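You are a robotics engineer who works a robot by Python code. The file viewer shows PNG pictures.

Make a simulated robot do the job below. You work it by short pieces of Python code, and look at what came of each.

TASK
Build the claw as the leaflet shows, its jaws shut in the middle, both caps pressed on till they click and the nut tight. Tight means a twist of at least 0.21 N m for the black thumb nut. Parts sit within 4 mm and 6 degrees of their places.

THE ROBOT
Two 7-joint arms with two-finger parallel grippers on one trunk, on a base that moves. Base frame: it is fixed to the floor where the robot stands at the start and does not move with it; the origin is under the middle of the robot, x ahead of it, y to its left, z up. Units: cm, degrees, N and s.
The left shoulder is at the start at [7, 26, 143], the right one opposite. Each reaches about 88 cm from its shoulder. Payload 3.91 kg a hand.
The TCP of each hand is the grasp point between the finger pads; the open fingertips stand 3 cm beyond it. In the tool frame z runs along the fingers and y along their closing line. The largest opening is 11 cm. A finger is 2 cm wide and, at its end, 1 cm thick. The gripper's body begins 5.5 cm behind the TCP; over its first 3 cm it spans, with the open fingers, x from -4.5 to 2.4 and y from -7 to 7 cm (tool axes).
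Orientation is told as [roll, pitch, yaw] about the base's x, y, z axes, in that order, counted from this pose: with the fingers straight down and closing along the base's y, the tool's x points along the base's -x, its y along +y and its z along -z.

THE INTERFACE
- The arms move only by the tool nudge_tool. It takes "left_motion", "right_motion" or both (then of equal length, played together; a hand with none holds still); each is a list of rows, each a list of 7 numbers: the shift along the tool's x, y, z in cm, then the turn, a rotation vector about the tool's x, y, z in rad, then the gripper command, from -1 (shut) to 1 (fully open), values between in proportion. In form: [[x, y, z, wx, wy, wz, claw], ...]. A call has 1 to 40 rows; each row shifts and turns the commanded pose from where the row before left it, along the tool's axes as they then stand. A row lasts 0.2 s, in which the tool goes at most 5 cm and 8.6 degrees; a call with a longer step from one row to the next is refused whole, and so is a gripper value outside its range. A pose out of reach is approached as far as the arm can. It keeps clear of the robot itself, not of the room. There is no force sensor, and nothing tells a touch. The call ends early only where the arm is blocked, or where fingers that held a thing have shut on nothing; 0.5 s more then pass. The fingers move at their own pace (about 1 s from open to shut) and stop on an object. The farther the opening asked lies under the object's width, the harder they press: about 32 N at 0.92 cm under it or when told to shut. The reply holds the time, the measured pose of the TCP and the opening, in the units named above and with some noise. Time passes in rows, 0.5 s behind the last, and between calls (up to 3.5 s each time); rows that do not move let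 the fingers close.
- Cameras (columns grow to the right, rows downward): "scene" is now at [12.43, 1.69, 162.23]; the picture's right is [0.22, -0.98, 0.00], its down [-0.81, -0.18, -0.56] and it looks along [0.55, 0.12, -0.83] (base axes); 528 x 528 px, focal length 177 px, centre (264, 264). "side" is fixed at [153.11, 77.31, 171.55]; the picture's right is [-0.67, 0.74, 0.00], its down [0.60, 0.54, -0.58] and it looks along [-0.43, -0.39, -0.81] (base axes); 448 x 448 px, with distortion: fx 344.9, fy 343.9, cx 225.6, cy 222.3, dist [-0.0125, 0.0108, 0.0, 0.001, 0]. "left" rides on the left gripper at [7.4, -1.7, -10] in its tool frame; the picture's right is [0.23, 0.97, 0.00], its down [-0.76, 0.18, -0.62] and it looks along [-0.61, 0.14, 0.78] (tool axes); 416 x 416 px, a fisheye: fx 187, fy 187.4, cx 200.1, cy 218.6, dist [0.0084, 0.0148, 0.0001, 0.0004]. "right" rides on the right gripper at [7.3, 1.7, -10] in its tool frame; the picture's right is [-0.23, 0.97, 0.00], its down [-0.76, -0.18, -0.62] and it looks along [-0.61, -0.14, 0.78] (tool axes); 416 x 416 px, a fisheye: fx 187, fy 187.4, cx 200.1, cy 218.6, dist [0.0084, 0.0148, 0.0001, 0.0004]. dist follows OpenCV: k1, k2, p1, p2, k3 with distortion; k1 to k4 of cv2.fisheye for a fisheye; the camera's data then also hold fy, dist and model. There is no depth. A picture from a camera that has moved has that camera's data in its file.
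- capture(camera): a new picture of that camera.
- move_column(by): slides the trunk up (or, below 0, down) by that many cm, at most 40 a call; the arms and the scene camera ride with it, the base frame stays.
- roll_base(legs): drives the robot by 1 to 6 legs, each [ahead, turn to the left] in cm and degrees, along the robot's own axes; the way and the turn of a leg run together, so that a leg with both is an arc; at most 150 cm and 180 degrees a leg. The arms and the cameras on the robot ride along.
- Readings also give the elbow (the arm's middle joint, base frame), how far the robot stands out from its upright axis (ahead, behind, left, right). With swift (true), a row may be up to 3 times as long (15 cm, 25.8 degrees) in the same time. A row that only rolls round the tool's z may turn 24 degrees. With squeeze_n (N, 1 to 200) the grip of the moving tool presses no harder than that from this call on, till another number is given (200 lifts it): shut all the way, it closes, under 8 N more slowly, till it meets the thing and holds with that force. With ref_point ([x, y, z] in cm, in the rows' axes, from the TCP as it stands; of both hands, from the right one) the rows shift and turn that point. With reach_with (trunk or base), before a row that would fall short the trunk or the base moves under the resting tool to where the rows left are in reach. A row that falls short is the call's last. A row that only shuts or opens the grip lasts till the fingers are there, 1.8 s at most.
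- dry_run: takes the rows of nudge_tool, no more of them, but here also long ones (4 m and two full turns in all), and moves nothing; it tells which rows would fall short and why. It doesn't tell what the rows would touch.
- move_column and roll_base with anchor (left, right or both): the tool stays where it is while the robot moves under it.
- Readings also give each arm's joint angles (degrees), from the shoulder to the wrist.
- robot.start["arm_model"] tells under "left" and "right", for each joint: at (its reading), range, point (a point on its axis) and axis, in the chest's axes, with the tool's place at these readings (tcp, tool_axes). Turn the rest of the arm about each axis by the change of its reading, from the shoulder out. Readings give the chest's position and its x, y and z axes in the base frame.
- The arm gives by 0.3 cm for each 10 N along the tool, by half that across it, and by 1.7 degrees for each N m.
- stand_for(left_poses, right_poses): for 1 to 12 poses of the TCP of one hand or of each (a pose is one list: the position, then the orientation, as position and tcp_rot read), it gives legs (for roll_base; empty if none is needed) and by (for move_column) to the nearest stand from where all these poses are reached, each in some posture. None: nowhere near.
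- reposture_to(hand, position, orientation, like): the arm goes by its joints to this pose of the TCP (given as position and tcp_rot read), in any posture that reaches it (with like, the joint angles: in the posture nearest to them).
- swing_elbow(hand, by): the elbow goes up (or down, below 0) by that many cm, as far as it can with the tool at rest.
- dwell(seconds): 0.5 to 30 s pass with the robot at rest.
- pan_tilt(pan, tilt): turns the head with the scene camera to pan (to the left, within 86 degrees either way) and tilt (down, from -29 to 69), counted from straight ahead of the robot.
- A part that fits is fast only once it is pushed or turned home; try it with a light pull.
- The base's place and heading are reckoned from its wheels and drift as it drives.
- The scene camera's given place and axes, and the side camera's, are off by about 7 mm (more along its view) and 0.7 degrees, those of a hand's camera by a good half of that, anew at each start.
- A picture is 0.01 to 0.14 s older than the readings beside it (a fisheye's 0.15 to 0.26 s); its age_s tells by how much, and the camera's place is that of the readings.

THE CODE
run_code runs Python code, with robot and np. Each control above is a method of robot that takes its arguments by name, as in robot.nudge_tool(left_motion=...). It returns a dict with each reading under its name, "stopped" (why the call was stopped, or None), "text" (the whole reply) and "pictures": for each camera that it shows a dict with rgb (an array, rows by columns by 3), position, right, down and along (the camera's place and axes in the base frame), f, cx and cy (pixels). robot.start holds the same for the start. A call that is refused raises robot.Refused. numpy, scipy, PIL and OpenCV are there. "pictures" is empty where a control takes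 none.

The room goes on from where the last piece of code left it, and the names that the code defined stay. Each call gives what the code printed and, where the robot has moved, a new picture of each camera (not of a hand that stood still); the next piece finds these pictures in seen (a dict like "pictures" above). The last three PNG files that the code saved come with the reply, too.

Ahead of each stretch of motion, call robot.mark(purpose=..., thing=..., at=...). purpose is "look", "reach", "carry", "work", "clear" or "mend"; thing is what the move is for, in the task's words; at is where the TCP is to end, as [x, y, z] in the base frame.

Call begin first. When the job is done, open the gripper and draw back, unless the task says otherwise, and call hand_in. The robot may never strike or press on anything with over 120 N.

Request:
begin()

```text
The code runs in /workdir/runs/start0.
clock: 0.0
left_position: [52.63, 35.2, 109.94]
left_tcp_rot: [0.0, 0.1, 0.0]
left_grip_width: 11.01
left_joint angles: [85.7, 45.3, -96.5, 94.0, -80.7, -3.6, 138.5]
left_elbow: [35.74, 50.9, 140.63]
right_position: [43.85, -12.78, 97.51]
right_tcp_rot: [-0.1, 0.0, 0.0]
right_grip_width: 11.01
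right_joint angles: [8.8, -6.0, -14.9, 104.6, -8.2, -114.9, 23.1]
right_elbow: [15.5, -21.33, 106.09]
trunk travel left (down, up): [-94.0, 0.0]
robot x, y, heading: [-0.22, -0.11, -0.0]
stands out: [58.7, 28.4, 58.1, 32.3]
chest position: [0.03, -0.07, 142.99]
chest axes: [[1.0, 0.0, -0.0002], [0.0, 1.0, -0.0001], [0.0002, 0.0001, 1.0]]
head pan, tilt: [12.7, 55.8]
at 0 s; pictures: scene, right, left, side
```

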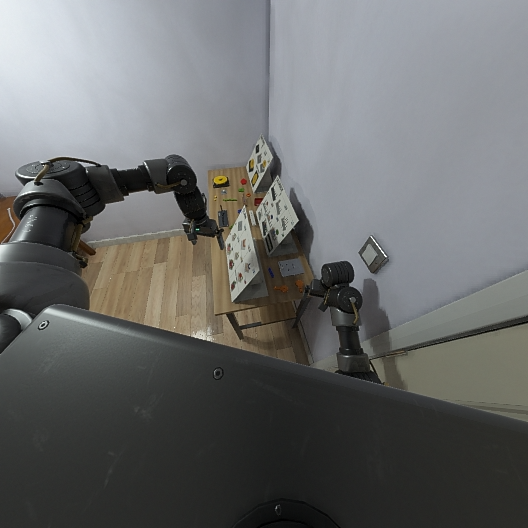

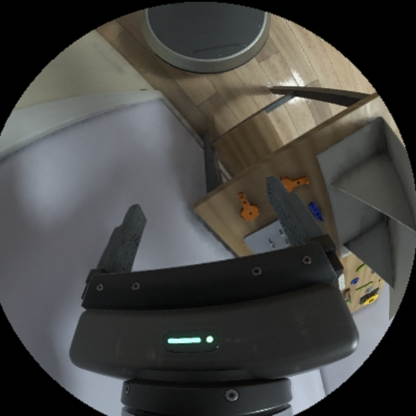

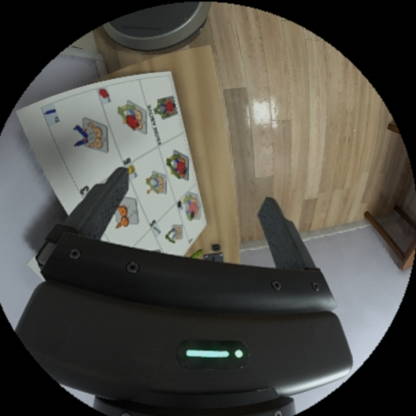

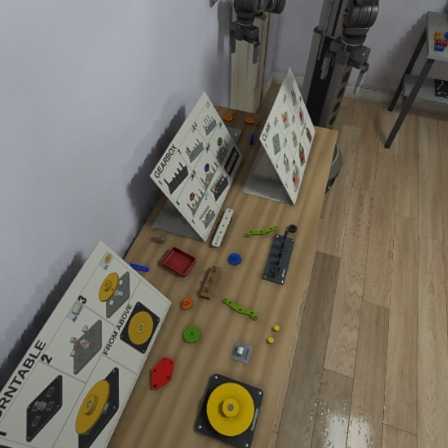

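```python
from PIL import Image
import cv2, json
st=robot.start
print(st.keys())
for k,v in st.items():
    if k not in('pictures',): print(k, v)
for k,p in st['pictures'].items():
    print(k,{a:(b if a!='rgb' else b.shape) for a,b in p.items()})
def up(rgb,name,box=None,s=3):
    im=Image.fromarray(np.asarray(rgb).astype(np.uint8))
    if box: im=im.crop(box)
    im=im.resize((int(im.width*s),int(im.height*s)),Image.LANCZOS); im.save(name)
P=st['pictures']
up(P['scene']['rgb'],'a.png',(180,120,340,340),5)
up(P['side']['rgb'],'b.png',None,2.5)
up(P['left']['rgb'],'c.png',(0,50,260,290),4.5)
```

```text
dict_keys(['stopped', 'text', 'clock', 'left_position', 'left_tcp_rot', 'left_grip_width', 'left_joint angles', 'left_elbow', 'right_position', 'right_tcp_rot', 'right_grip_width', 'right_joint angles', 'right_elbow', 'trunk travel left (down, up)', 'robot x, y, heading', 'stands out', 'chest position', 'chest axes', 'head pan, tilt', 'pictures', 'arm_model'])
stopped None
text clock: 0.0
left_position: [52.63, 35.2, 109.94]
left_tcp_rot: [0.0, 0.1, 0.0]
left_grip_width: 11.01
left_joint angles: [85.7, 45.3, -96.5, 94.0, -80.7, -3.6, 138.5]
left_elbow: [35.74, 50.9, 140.63]
right_position: [43.85, -12.78, 97.51]
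right_tcp_rot: [-0.1, 0.0, 0.0]
right_grip_width: 11.01
right_joint angles: [8.8, -6.0, -14.9, 104.6, -8.2, -114.9, 23.1]
right_elbow: [15.5, -21.33, 106.09]
trunk travel left (down, up): [-94.0, 0.0]
robot x, y, heading: [-0.22, -0.11, -0.0]
stands out: [58.7, 28.4, 58.1, 32.3]
chest position: [0.03, -0.07, 142.99]
chest axes: [[1.0, 0.0, -0.0002], [0.0, 1.0, -0.0001], [0.0002, 0.0001, 1.0]]
head pan, tilt: [12.7, 55.8]
clock 0.0
left_position [52.63, 35.2, 109.94]
left_tcp_rot [0.0, 0.1, 0.0]
left_grip_width 11.01
left_joint angles [85.7, 45.3, -96.5, 94.0, -80.7, -3.6, 138.5]
left_elbow [35.74, 50.9, 140.63]
right_position [43.85, -12.78, 97.51]
right_tcp_rot [-0.1, 0.0, 0.0]
right_grip_width 11.01
right_joint angles [8.8, -6.0, -14.9, 104.6, -8.2, -114.9, 23.1]
right_elbow [15.5, -21.33, 106.09]
trunk travel left (down, up) [-94.0, 0.0]
robot x, y, heading [-0.22, -0.11, -0.0]
stands out [58.7, 28.4, 58.1, 32.3]
chest position [0.03, -0.07, 142.99]
chest axes [[1.0, 0.0, -0.0002], [0.0, 1.0, -0.0001], [0.0002, 0.0001, 1.0]]
head pan, tilt [12.7, 55.8]
arm_model {'left': {'at': [85.72, 45.33, -96.54, 93.98, -80.65, -3.6, 138.55], 'range': [[-66.0, 170.0], [-23.0, 147.0], [-147.0, 147.0], [2.0, 144.0], [-84.0, 84.0], [-115.0, 115.0], [-172.0, 172.0]], 'point': [[6.98, 18.76, 0.01], [6.98, 25.99, 0.01], [14.94, 34.07, -0.58], [35.66, 50.74, -2.48], [52.97, 35.47, -6.44], [52.6, 35.15, -14.18], [52.59, 35.15, -19.68]], 'axis': [[0.0, -1.0, -0.0001], [0.0744, -0.0001, 0.9972], [-0.7011, -0.7112, 0.0522], [-0.1547, 0.0802, -0.9847], [-0.7477, -0.661, 0.0636], [-0.6623, 0.7493, 0.0002], [0.0007, 0.0004, 1.0]], 'slides': [False, False, False, False, False, False, False], 'tcp': [52.58, 35.14, -33.18], 'tool_axes': [[-1.0, -0.0004, 0.0007], [-0.0004, 1.0, -0.0004], [-0.0007,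 -0.0004, -1.0]]}, 'right': {'at': [8.82, -5.97, -14.88, 104.56, -8.21, -114.85, 23.11], 'range': [[-66.0, 170.0], [-23.0, 147.0], [-147.0, 147.0], [2.0, 144.0], [-84.0, 84.0], [-115.0, 115.0], [-172.0, 172.0]], 'point': [[6.98, -18.8, 0.01], [6.98, -26.04, 0.0], [8.71, -24.85, -11.15], [15.7, -21.3, -36.64], [37.37, -15.66, -29.8], [43.84, -12.9, -26.54], [43.84, -12.9, -32.04]], 'axis': [[0.0, -1.0, -0.0001], [-0.9882, 0.0, -0.1534], [0.1526, 0.1042, -0.9828], [0.2693, -0.9612, -0.0601], [0.3867, 0.1651, -0.9073], [0.3925, -0.9198, -0.0001], [0.0002, 0.0002, -1.0]], 'slides': [False, False, False, False, False, False, False], 'tcp': [43.84, -12.89, -45.54], 'tool_axes': [[-1.0, 0.0, -0.0002], [0.0, 1.0, 0.0002], [0.0002, 0.0002, -1.0]]}}
scene {'position': array([ 12.43,   1.69, 162.23]), 'right': array([ 2.193e-01, -9.757e-01,  1.000e-04]), 'down': array([-0.8071, -0.1814, -0.5619]), 'along': array([ 0.5482,  0.1231, -0.8272]), 'f': 177.3, 'cx': 264.0, 'cy': 264.0, 'age_s': 0.03, 'rgb': (528, 528, 3)}
right {'position': array([ 36.56, -11.06, 107.41]), 'right': array([2.263e-01, 9.740e-01, 2.000e-04]), 'down': array([ 0.761 , -0.177 ,  0.6242]), 'along': array([ 0.608 , -0.141 , -0.7813]), 'f': 187.0, 'cx': 200.1, 'cy': 218.6, 'fy': 187.4, 'dist': array([0.0084, 0.0148, 0.0001, 0.0004]), 'model': 'fisheye', 'age_s': 0.194, 'rgb': (416, 416, 3)}
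left {'position': array([ 45.39,  33.42, 119.83]), 'right': array([-2.285e-01,  9.736e-01,  4.000e-04]), 'down': array([0.7623, 0.1787, 0.6221]), 'along': array([ 0.6056,  0.1425, -0.7829]), 'f': 187.0, 'cx': 200.1, 'cy': 218.6, 'fy': 187.4, 'dist': array([0.0084, 0.0148, 0.0001, 0.0004]), 'model': 'fisheye', 'age_s': 0.175, 'rgb': (416, 416, 3)}
side {'position': array([153.11,  77.31, 171.55]), 'right': array([-0.6695,  0.7428,  0.    ]), 'down': array([ 0.6037,  0.5442, -0.5826]), 'along': array([-0.4327, -0.39  , -0.8128]), 'f': 344.9, 'cx': 225.6, 'cy': 222.3, 'fy': 343.9, 'dist': array([-0.0125,  0.0108,  0.    ,  0.001 ,  0.    ]), 'model': 'radial', 'age_s': 0.081, 'rgb': (448, 448, 3)}
at 0 s; pictures: a.png, b.png, c.png
```

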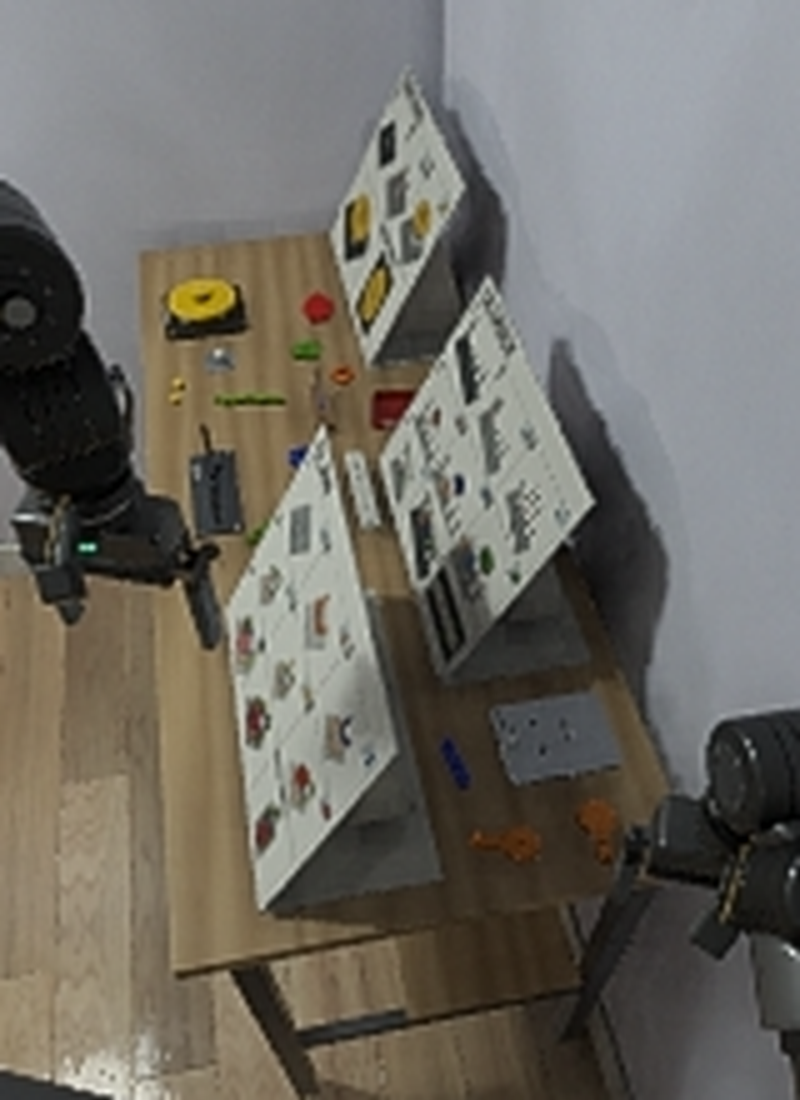

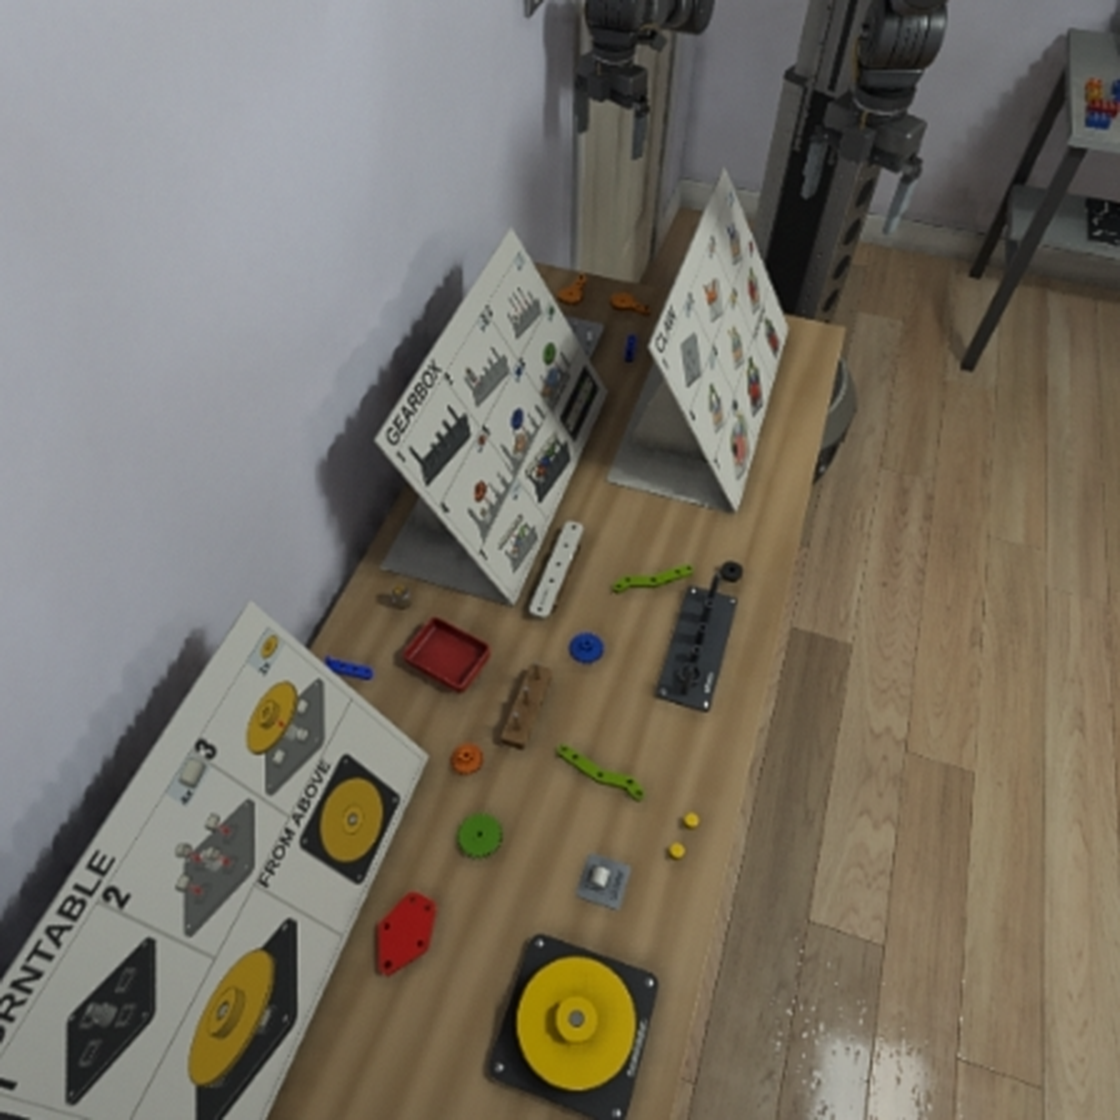

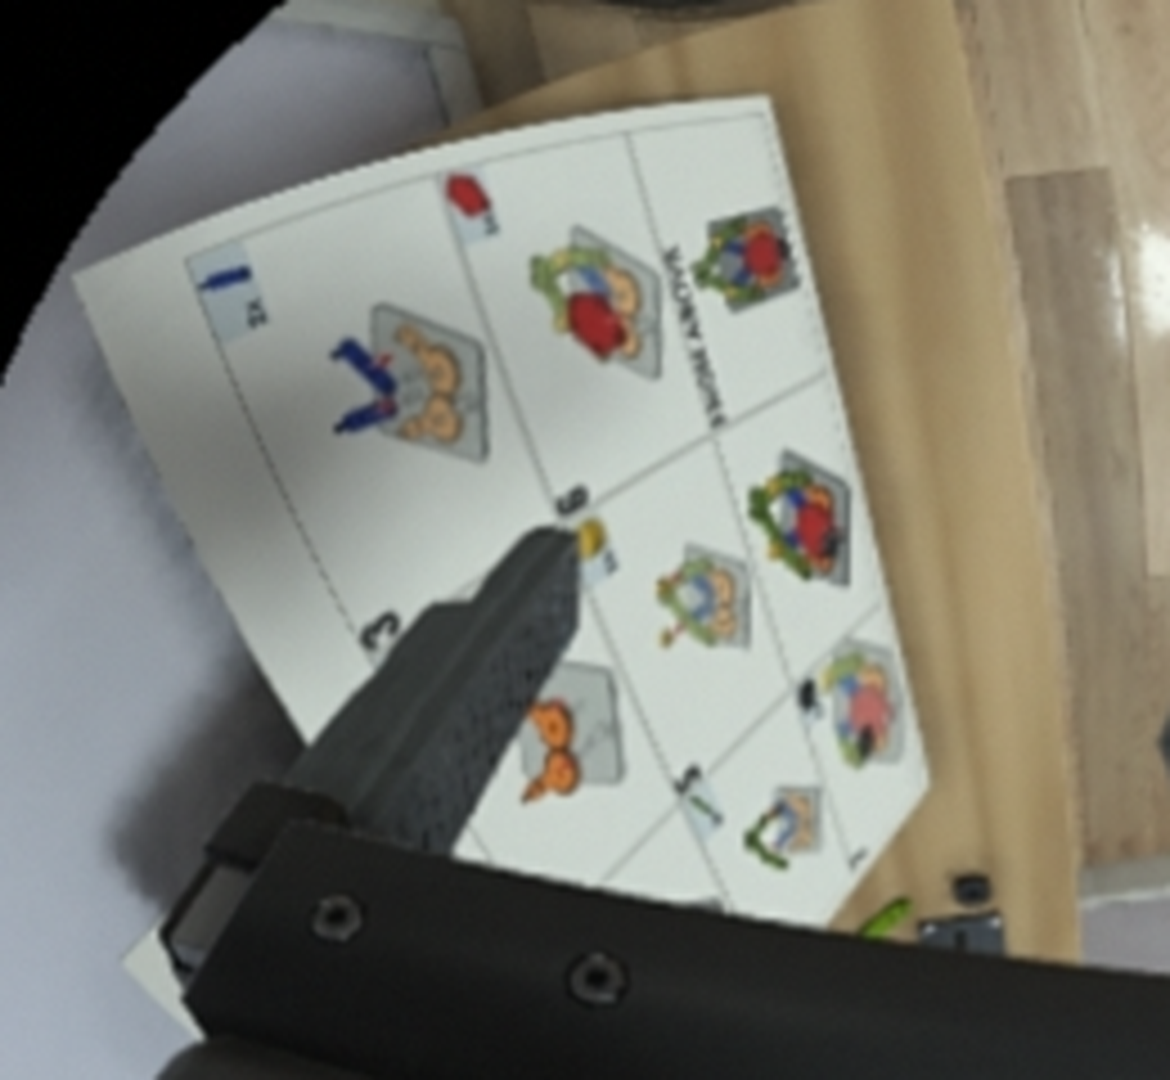

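```python
from scipy.spatial.transform import Rotation as Rot
def camR(p): 
    R=np.array([p['right'],p['down'],p['along']],float).T
    u,_,vt=np.linalg.svd(R); return u@vt
def camK(p): return np.array([[p['f'],0,p['cx']],[0,p.get('fy',p['f']),p['cy']],[0,0,1.]])
def proj(p,X):
    X=np.asarray(X,float); sh=X.shape[:-1]
    c=(X.reshape(-1,3)-np.asarray(p['position']))@camR(p)
    m=p.get('model'); K=camK(p)
    if m=='fisheye':
        r=np.hypot(c[:,0],c[:,1]); th=np.arctan2(r,c[:,2]); k=p['dist']
        td=th*(1+k[0]*th**2+k[1]*th**4+k[2]*th**6+k[3]*th**8)
        s=td/np.maximum(r,1e-9); x=c[:,0]*s;y=c[:,1]*s
    else:
        x=c[:,0]/c[:,2];y=c[:,1]/c[:,2]
        if m=='radial':
            k1,k2,p1,p2,k3=p['dist']; r2=x*x+y*y; f=1+k1*r2+k2*r2**2+k3*r2**3
            x,y=x*f+2*p1*x*y+p2*(r2+2*x*x), y*f+p1*(r2+2*y*y)+2*p2*x*y
    return np.stack([K[0,0]*x+K[0,2],K[1,1]*y+K[1,2]],-1).reshape(sh+(2,))
def ray(p,uv):
    uv=np.asarray(uv,float).reshape(-1,1,2); K=camK(p); m=p.get('model')
    if m=='fisheye':
        xy=(uv[:,0]-K[:2,2])/[K[0,0],K[1,1]]; td=np.linalg.norm(xy,axis=1); th=td.copy(); k=p['dist']
        for _ in range(20):
            th-= (th*(1+k[0]*th**2+k[1]*th**4+k[2]*th**6+k[3]*th**8)-td)/(1+3*k[0]*th**2+5*k[1]*th**4+7*k[2]*th**6+9*k[3]*th**8)
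        d=np.c_[xy/np.maximum(td,1e-9)[:,None]*np.sin(th)[:,None],np.cos(th)]
    else:
        xy=cv2.undistortPoints(uv,K,np.asarray(p['dist'],float) if m=='radial' else None)[:,0]
        d=np.c_[xy,np.ones(len(xy))]; d/=np.linalg.norm(d,axis=1)[:,None]
    d=d@camR(p).T
    return d[0] if len(d)==1 else d
def onz(p,uv,z):
    d=np.atleast_2d(ray(p,uv)); o=np.asarray(p['position'],float)
    X=o+d*((z-o[2])/d[:,2])[:,None]
    return X[0] if len(X)==1 else X
def tri(*obs):
    A=np.zeros((3,3));b=np.zeros(3)
    for p,uv in obs:
        d=ray(p,uv);M=np.eye(3)-np.outer(d,d);A+=M;b+=M@np.asarray(p['position'])
    X=np.linalg.solve(A,b)
    return X,[np.round(proj(p,X)-uv,1) for p,uv in obs]
np.set_printoptions(precision=2,suppress=True,linewidth=150)
def sc(u,v): return (180+u/5-0.5,120+v/5-0.5)
def sd(u,v): return (u/2.5-0.5,v/2.5-0.5)
S=P['scene'];D=P['side']
for n,a,b in [('tablecorner',(175,972),(845,326)),('cap1',(178,384),(677,851)),('cap2',(176,398),(691,820)),('red',(318,307),(405,932)),('orange gear',(343,376),(466,758)),('blue',(455,762),(630,348)),('gearA',(522,843),(622,301)),('gearB',(597,815),(571,295)),('clawtop near',(398,752),(723,169)),('clawtop far',(323,425),(648,347)),('clawbot near',(260,910),(790,328)),('gb top near',(595,502),(511,229)),('gb top far',(488,276),(375,439))]:
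    print(n,*tri((S,sc(*a)),(D,sd(*b))))
r=robot.capture(camera='left'); print(r.keys(), r['text'])
```

```text
tablecorner [34.84 33.13 75.41] [array([-2.4,  0.5]), array([-2.9, -0. ])]
cap1 [123.89  66.82  76.3 ] [array([-0.6,  0.1]), array([-1.6, -0.4])]
cap2 [120.23  65.79  76.45] [array([-0.7,  0.1]), array([-2. , -0.4])]
red [149.34  51.12  76.37] [array([-0.3,  0.1]), array([-1.1, -0.4])]
orange gear [131.73  41.9   76.12] [array([-0.5,  0.2]), array([-1.3, -0.5])]
blue [64.22 10.4  76.59] [array([-1.5,  0.5]), array([-2. , -0.7])]
gearA [55.76  1.5  76.61] [array([-1.8,  0.6]), array([-2.1, -0.8])]
gearB [60.66 -5.9  76.95] [array([-1.7,  0.6]), array([-2.1, -1. ])]
clawtop near [ 48.54  12.9  102.  ] [array([-2.6,  0.8]), array([-2.9, -0.8])]
clawtop far [ 86.65  29.86 102.19] [array([-1.3,  0.4]), array([-2.3, -0.7])]
clawbot near [42.52 26.78 76.31] [array([-2.5,  0.5]), array([-3.1, -0.3])]
gb top near [ 80.33   0.59 102.5 ] [array([-1.8,  1. ]), array([-2.4, -1.6])]
gb top far [118.51  17.58 102.5 ] [array([-0.5,  0.4]), array([-1.3, -0.7])]
dict_keys(['stopped', 'text', 'taken', 'pictures']) taken
at 0 s; pictures: none, as the robot has not moved
```

```python
def cap(c,n=1):
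    ps=[robot.capture(camera=c)['pictures'][c] for _ in range(n)]
    p=dict(ps[0]); p['rgb']=np.mean([q['rgb'].astype(np.float32) for q in ps],0)
    for k in('position','right','down','along'): p[k]=np.mean([q[k] for q in ps],0)
    return p
import time
t=time.time()
L0=cap('left',8);R0=cap('right',8);S0=cap('scene',8);D0=cap('side',8)
print(time.time()-t)
def rect(p,o,ex,ey,w,h,s):
    o=np.asarray(o,float);ex=np.asarray(ex,float);ey=np.asarray(ey,float)
    U,V=np.meshgrid((np.arange(int(w*s))+.5)/s,(np.arange(int(h*s))+.5)/s)
    uv=proj(p,o+U[...,None]*ex+V[...,None]*ey).astype(np.float32)
    return np.clip(cv2.remap(np.asarray(p['rgb'],np.float32),uv[...,0],uv[...,1],cv2.INTER_CUBIC),0,255).astype(np.uint8)
def save(a,n): Image.fromarray(np.clip(a,0,255).astype(np.uint8)).save(n)
A=np.array([86.65,29.86,102.19]);B=np.array([48.54,12.9,102.]);C=np.array([42.52,26.78,76.31])
ex=(B-A)/np.linalg.norm(B-A);ey=(C-B)/np.linalg.norm(C-B);print(np.linalg.norm(B-A),np.linalg.norm(C-B),ex@ey)
save(rect(L0,A-2*ex-2*ey,ex,ey,46,35,32),'a.png')
ang=np.radians(24);tu=np.array([np.cos(ang),np.sin(ang),0]);tv=np.array([-np.sin(ang),np.cos(ang),0]);T0=np.array([34.8,33.1,0])
def W(u,v,z=0): return T0+u*tu+v*tv+np.array([0,0,z])
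def Tb(X): 
    X=np.asarray(X,float); return np.stack([(X-T0)@tu,(X-T0)@tv,X[...,2]],-1)
save(np.vstack([rect(p,W(160,-65,75.6),-tu,tv,170,75,8) for p in (D0,S0)]),'b.png')
save(rect(R0,W(45,-65,75.6),-tu,tv,50,50,20),'c.png')
```

```text
7.719757556915283
41.71390415676769 29.81393801563289 -0.0008856952556316998
at 0 s; pictures: a.png, b.png, c.png
```

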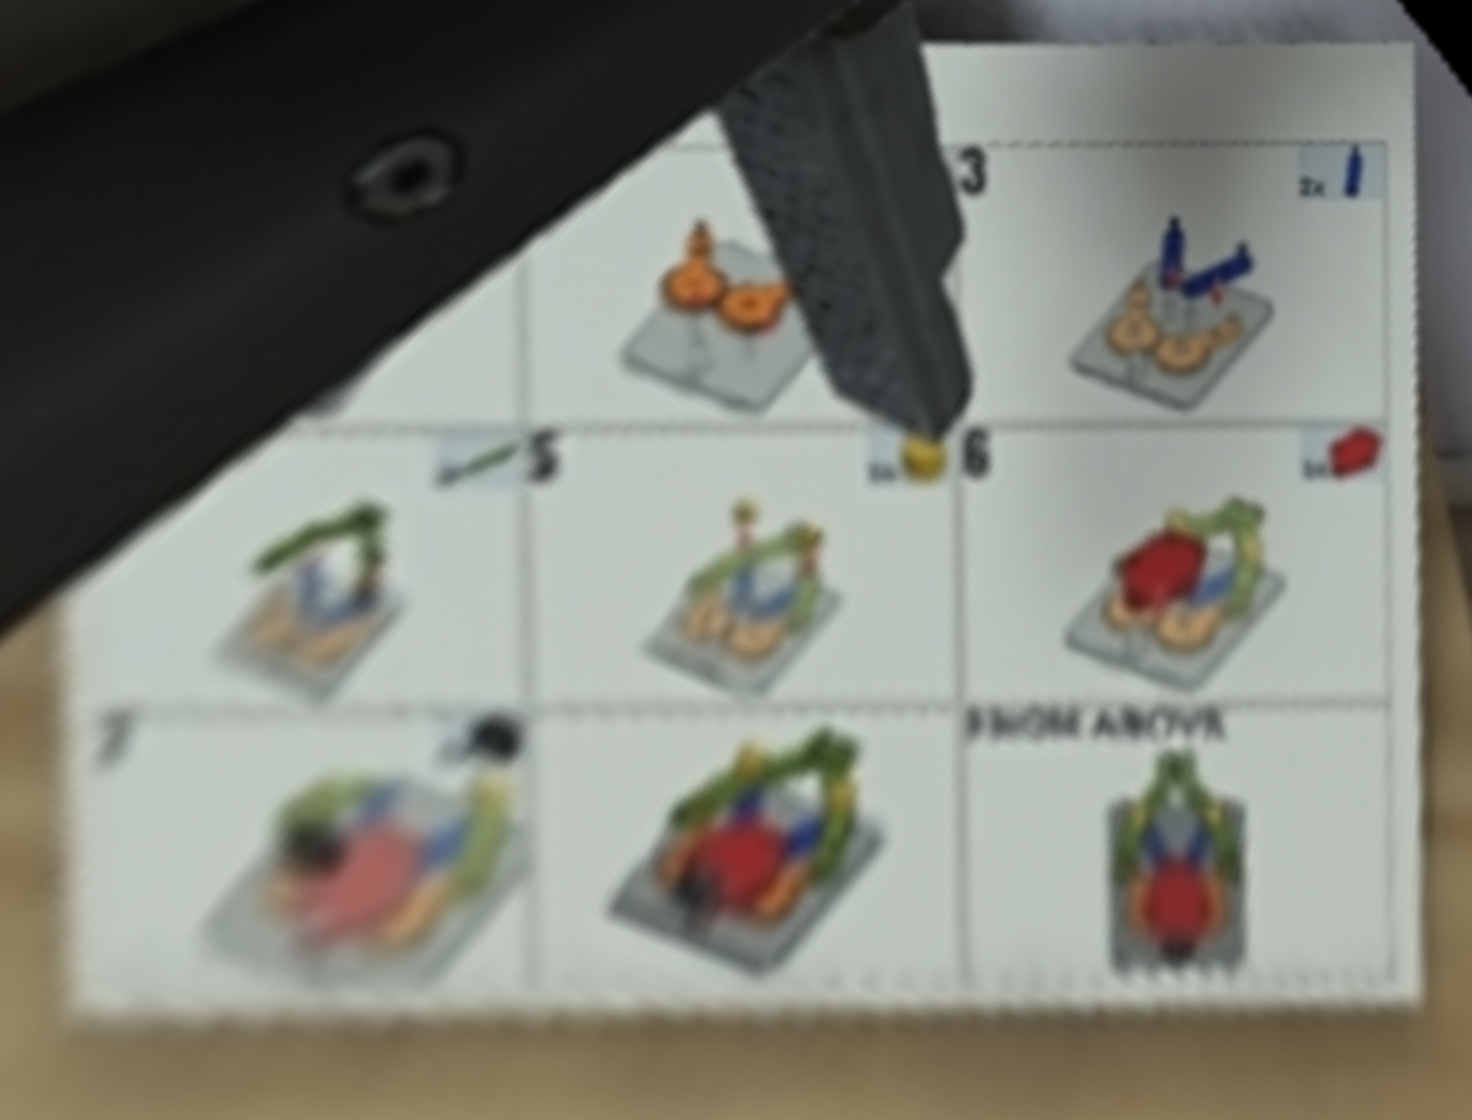

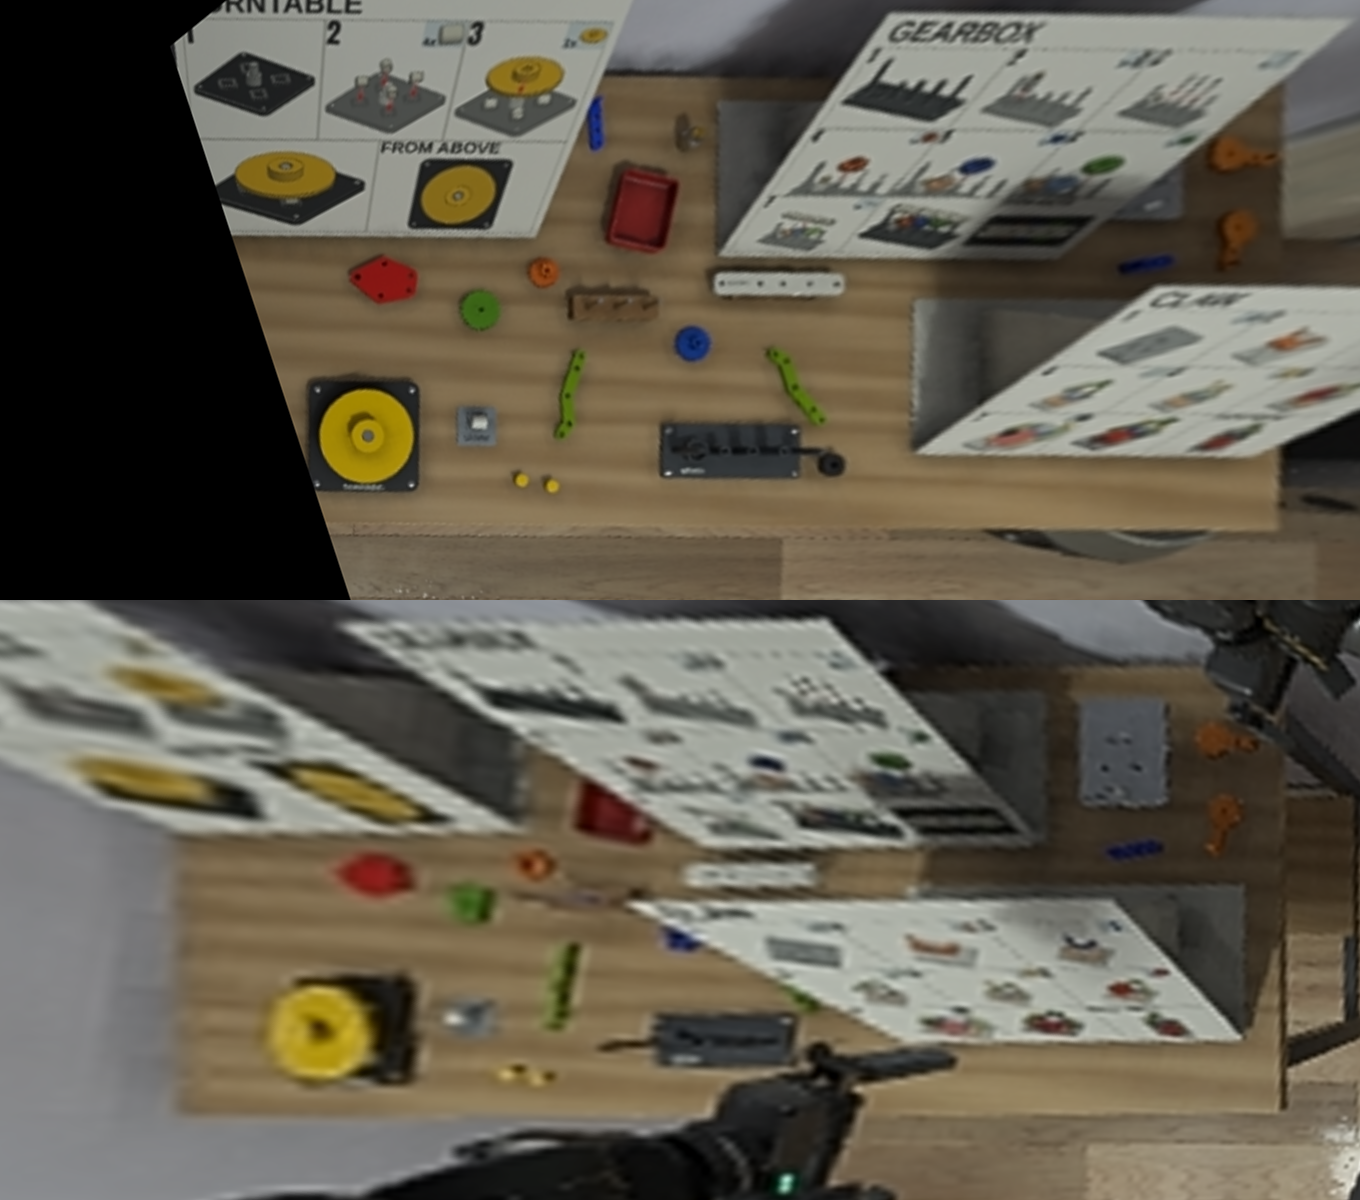

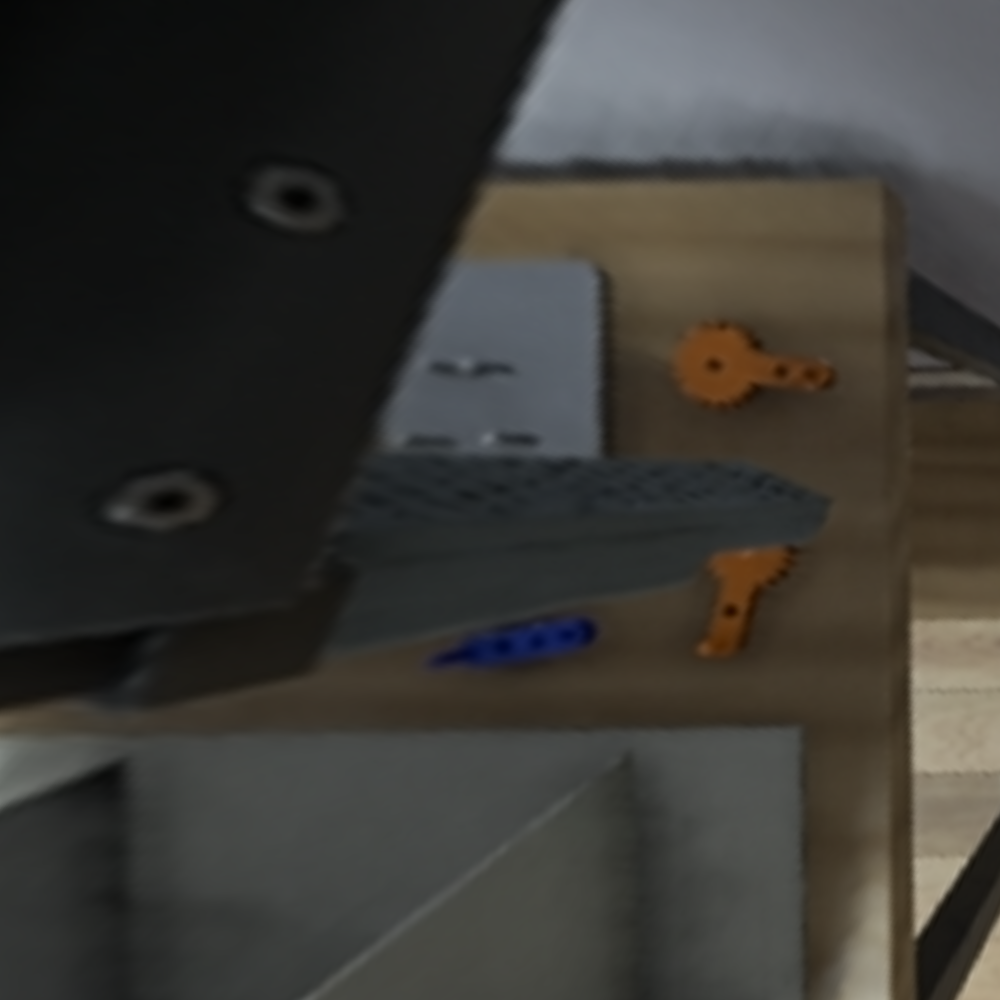

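```python
up(S0['rgb'],'a.png',(200,200,420,420),6)
up(R0['rgb'],'b.png',None,3)
up(D0['rgb'],'c.png',(200,0,400,200),7)
```

```text
at 0 s; pictures: a.png, b.png, c.png
```

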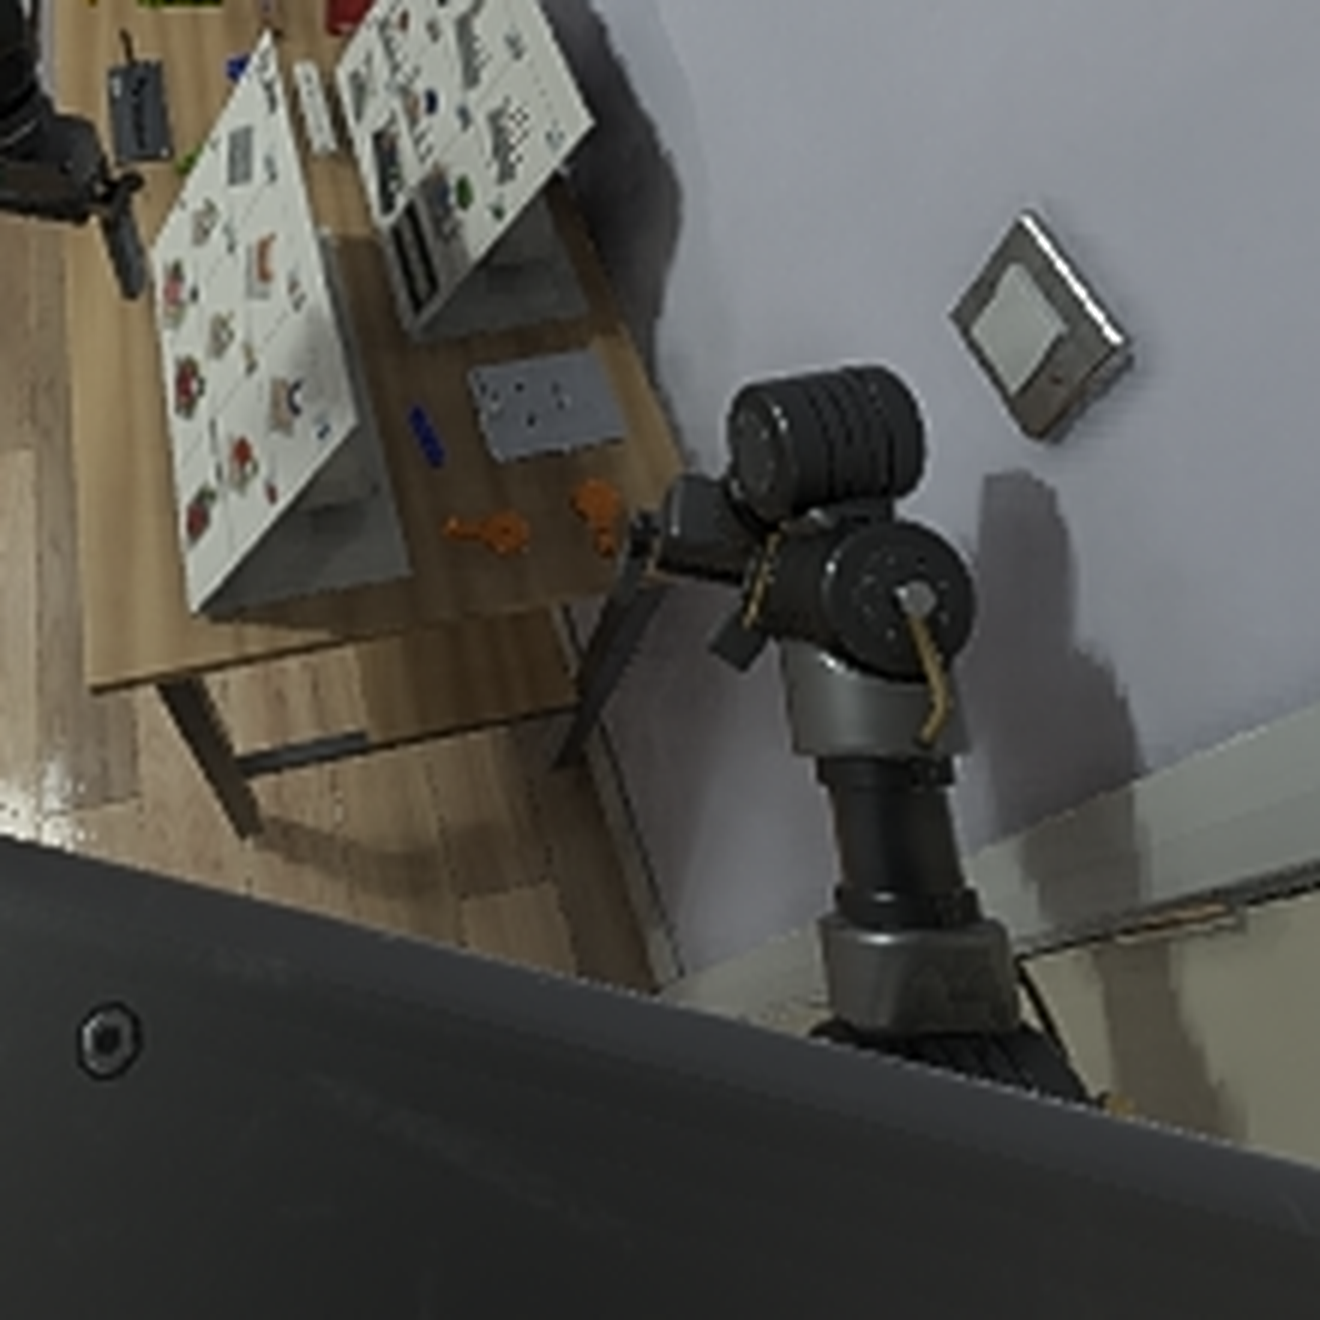

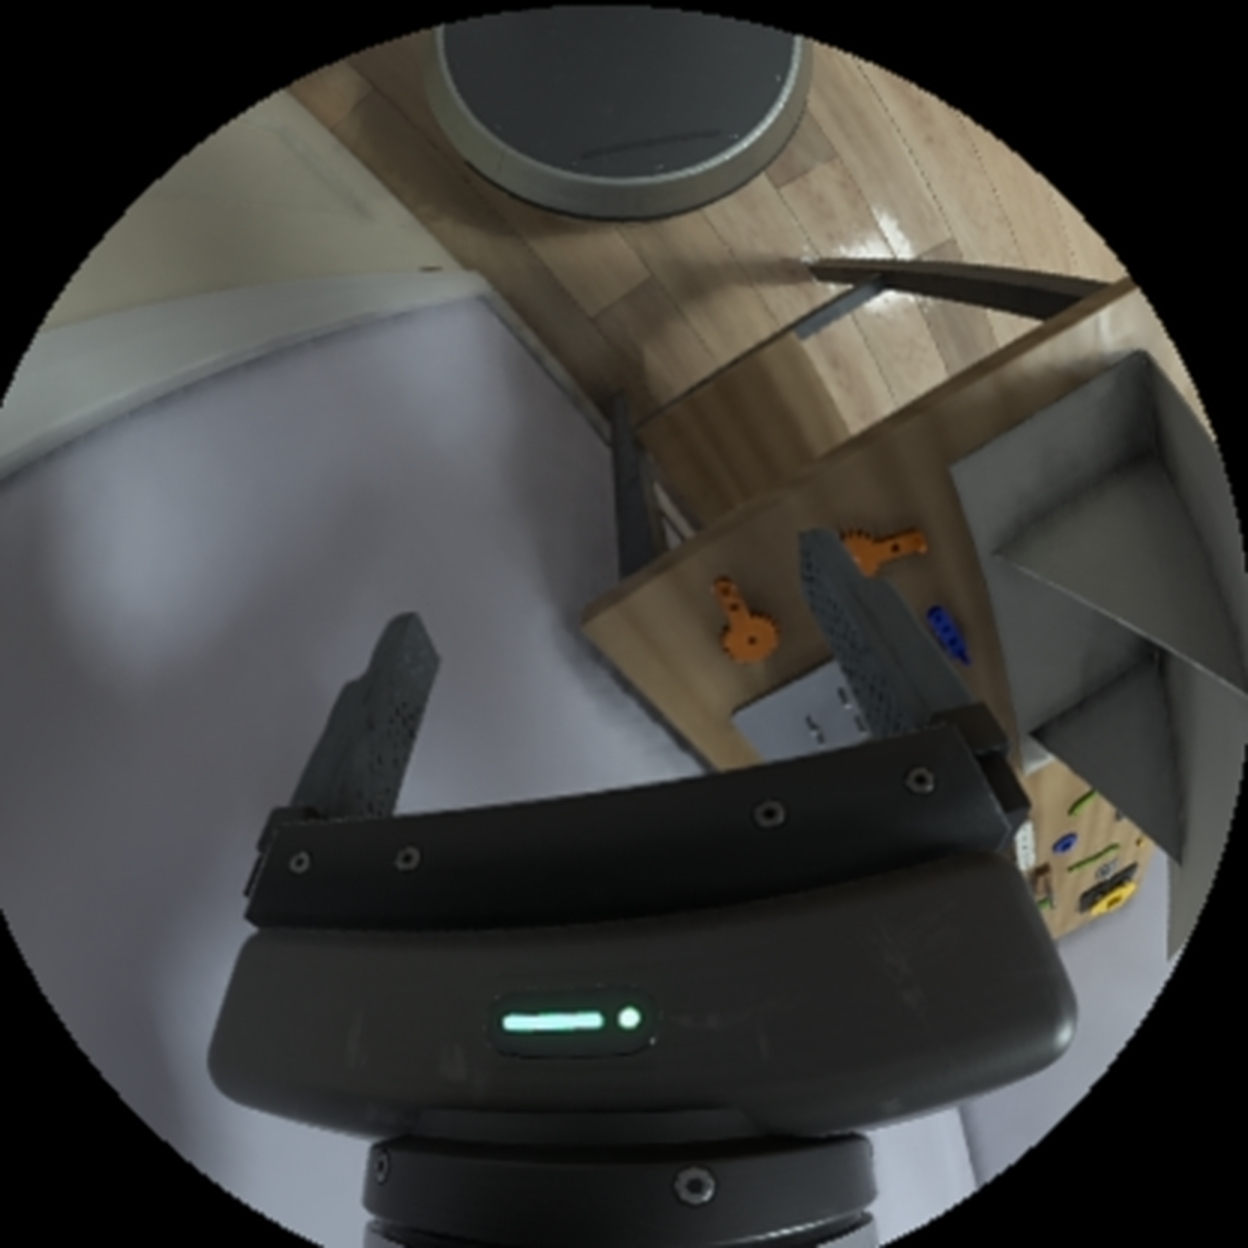

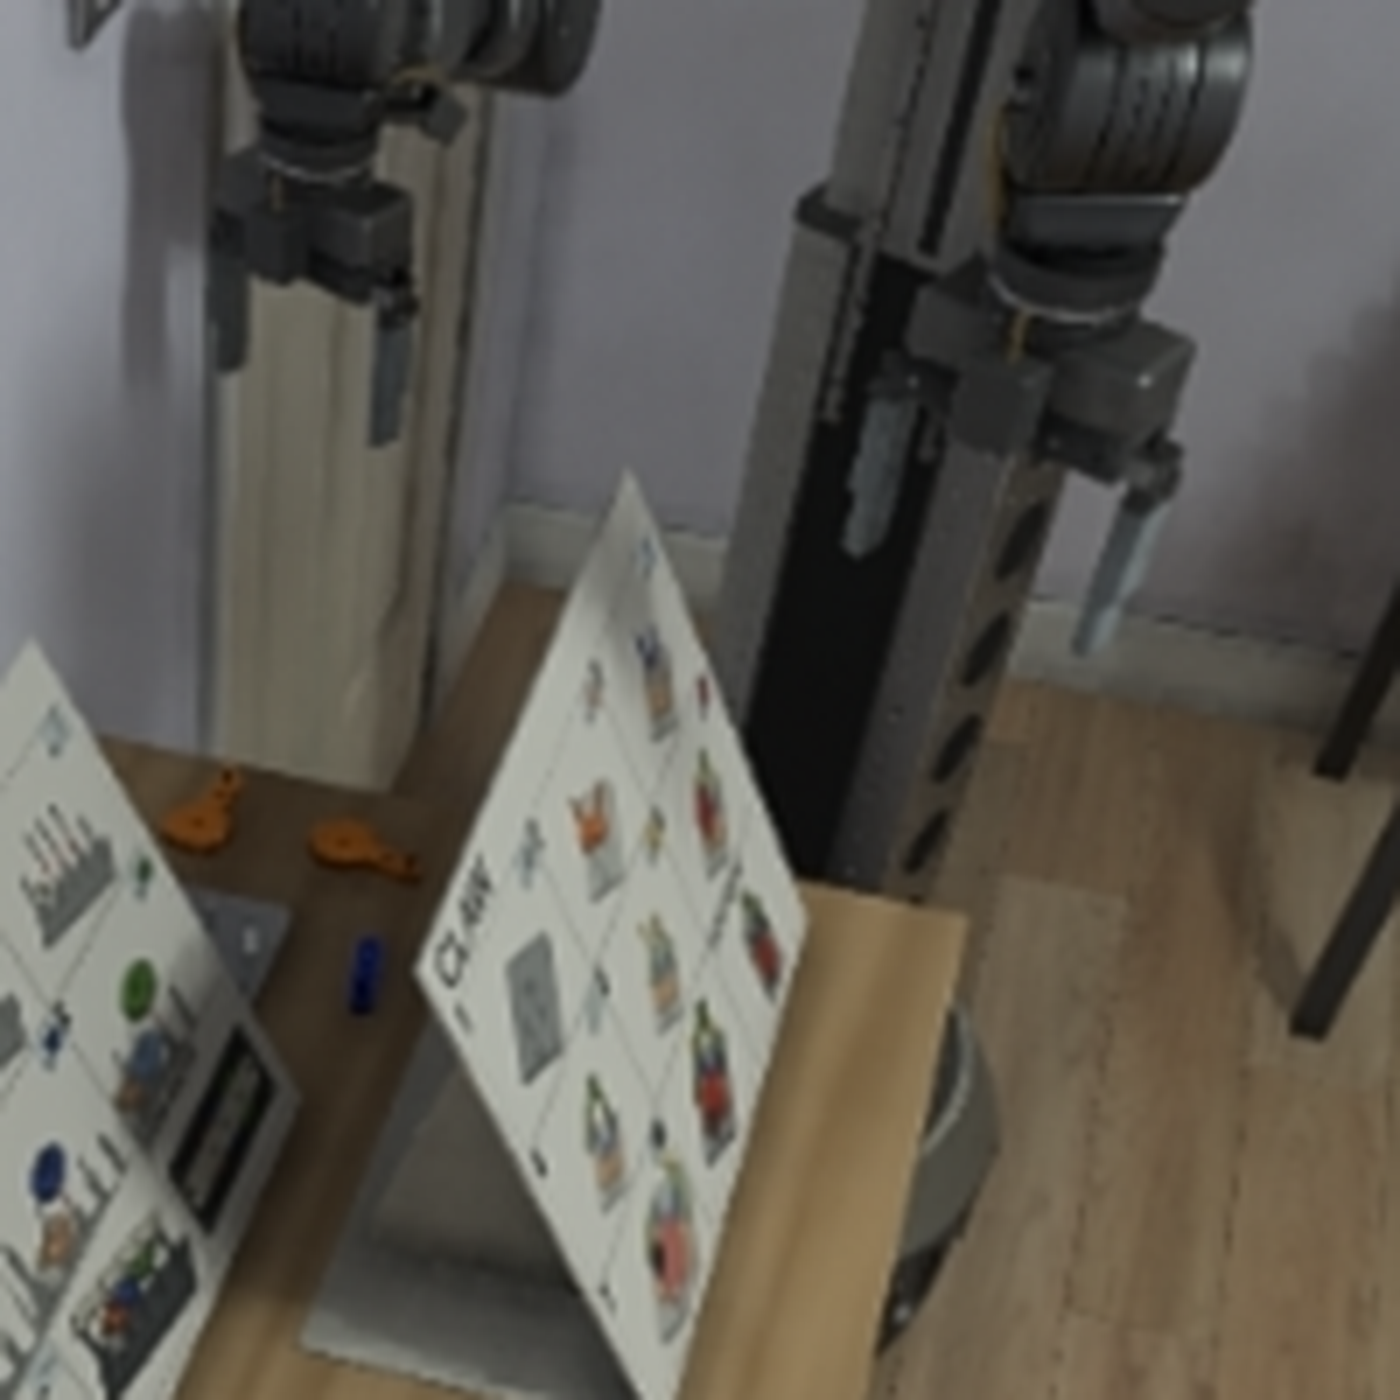

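```python
def px(box,s): return lambda u,v:(box[0]+u/s-0.5,box[1]+v/s-0.5)
fa=px((200,200),6);fb=px((0,0),3);fc=px((200,0),7)
print('floor line scene',Tb(onz(S0,fa(655,990),0)),Tb(onz(S0,fa(585,770),0)))
print('floor line right',Tb(onz(R0,fb(480,275),0)),Tb(onz(R0,fb(598,402),0)),Tb(onz(R0,fb(290,92),0)))
print('floor corner side',Tb(onz(D0,fc(505,582),0)),Tb(onz(D0,fc(1020,680),0)),'other table legs',Tb(onz(D0,fc(1308,1037),0)),Tb(onz(D0,fc(1330,777),0)))
print('baseboard top end',[Tb(x) if i==0 else x for i,x in enumerate(tri((S0,fa(686,975)),(R0,fb(482,297))))])
print('switch',[Tb(x) if i==0 else x for i,x in enumerate(tri((S0,fa(948,318)),(D0,fc(80,50))))])
print('legs',Tb(onz(S0,fa(245,838),0)),Tb(onz(S0,fa(560,768),0)))
print('table corner', Tb(onz(R0,fb(583,628),75.6)),Tb(onz(R0,fb(1135,292),75.6)))
print('robot',Tb([0,0,0]),'R tcp',Tb(st['right_position']),'R elbow',Tb(st['right_elbow']),'R shoulder',Tb([7,-26,143]),'L tcp',Tb(st['left_position']),'L sh',Tb([7,26,143]))
print('gb top',Tb([80.33,.59,102.5]),Tb([118.51,17.58,102.5]),'claw',Tb(A),Tb(B),Tb(C))
print('side cam',Tb(D0['position']))
print('far wall', Tb(onz(S0,(100,246),0)),Tb(onz(S0,(180,235),0)), 'chair',Tb(onz(S0,(93,252),0)),Tb(onz(S0,(85,267),0)))
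print('base disc',onz(R0,fb(620,218),10),onz(R0,fb(620,218),20))
save(np.hstack([rect(p,A-2*ex-2*ey,ex,ey,46,35,16) for p in (S0,D0)]),'a.png')
up(S0['rgb'],'b.png',None,2)
up(D0['rgb'],'c.png',(130,190,320,400),6)
```

```text
floor line scene [-27.32 -57.18   0.  ] [  1.82 -56.55   0.  ]
floor line right [-30.28 -57.67   0.  ] [  2.48 -56.16   0.  ] [-84.32 -59.45   0.  ]
floor corner side [-144.95  -54.11    0.  ] [-144.14    8.79    0.  ] other table legs [-90.57  44.44   0.  ] [-136.35   44.64    0.  ]
baseboard top end [array([-26.46, -59.28,   7.62]), [array([-0.9, -0.3]), array([-1.3,  0.2])]]
switch [array([ -3.97, -56.37, 115.5 ]), [array([-2.2,  1.1]), array([-1.5, -1.6])]]
legs [ 2.31 -6.    0.  ] [  2.82 -53.     0.  ]
table corner [  1.05 -55.85  75.6 ] [ 0.54 -9.14 75.6 ]
robot [-45.25 -16.08   0.  ] R tcp [-10.39 -45.59  97.51] R elbow [-39.77 -41.87 106.09] R shoulder [-49.43 -42.68 143.  ] L tcp [ 17.14  -5.33 109.94] L sh [-28.28   4.82 143.  ]
gb top [ 28.37 -48.22 102.5 ] [ 70.16 -48.23 102.5 ] claw [ 46.05 -24.05 102.19] [  4.34 -24.04 102.  ] [ 4.48 -8.91 76.31]
side cam [126.06  -7.73 171.55]
far wall [138.45 144.67  -0.  ] [138.13  52.64   0.  ] chair [130.27 149.8    0.  ] [109.4  151.42   0.  ]
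base disc [27.73 -6.07 10.  ] [28.64 -6.58 20.  ]
at 0 s; pictures: a.png, b.png, c.png
```

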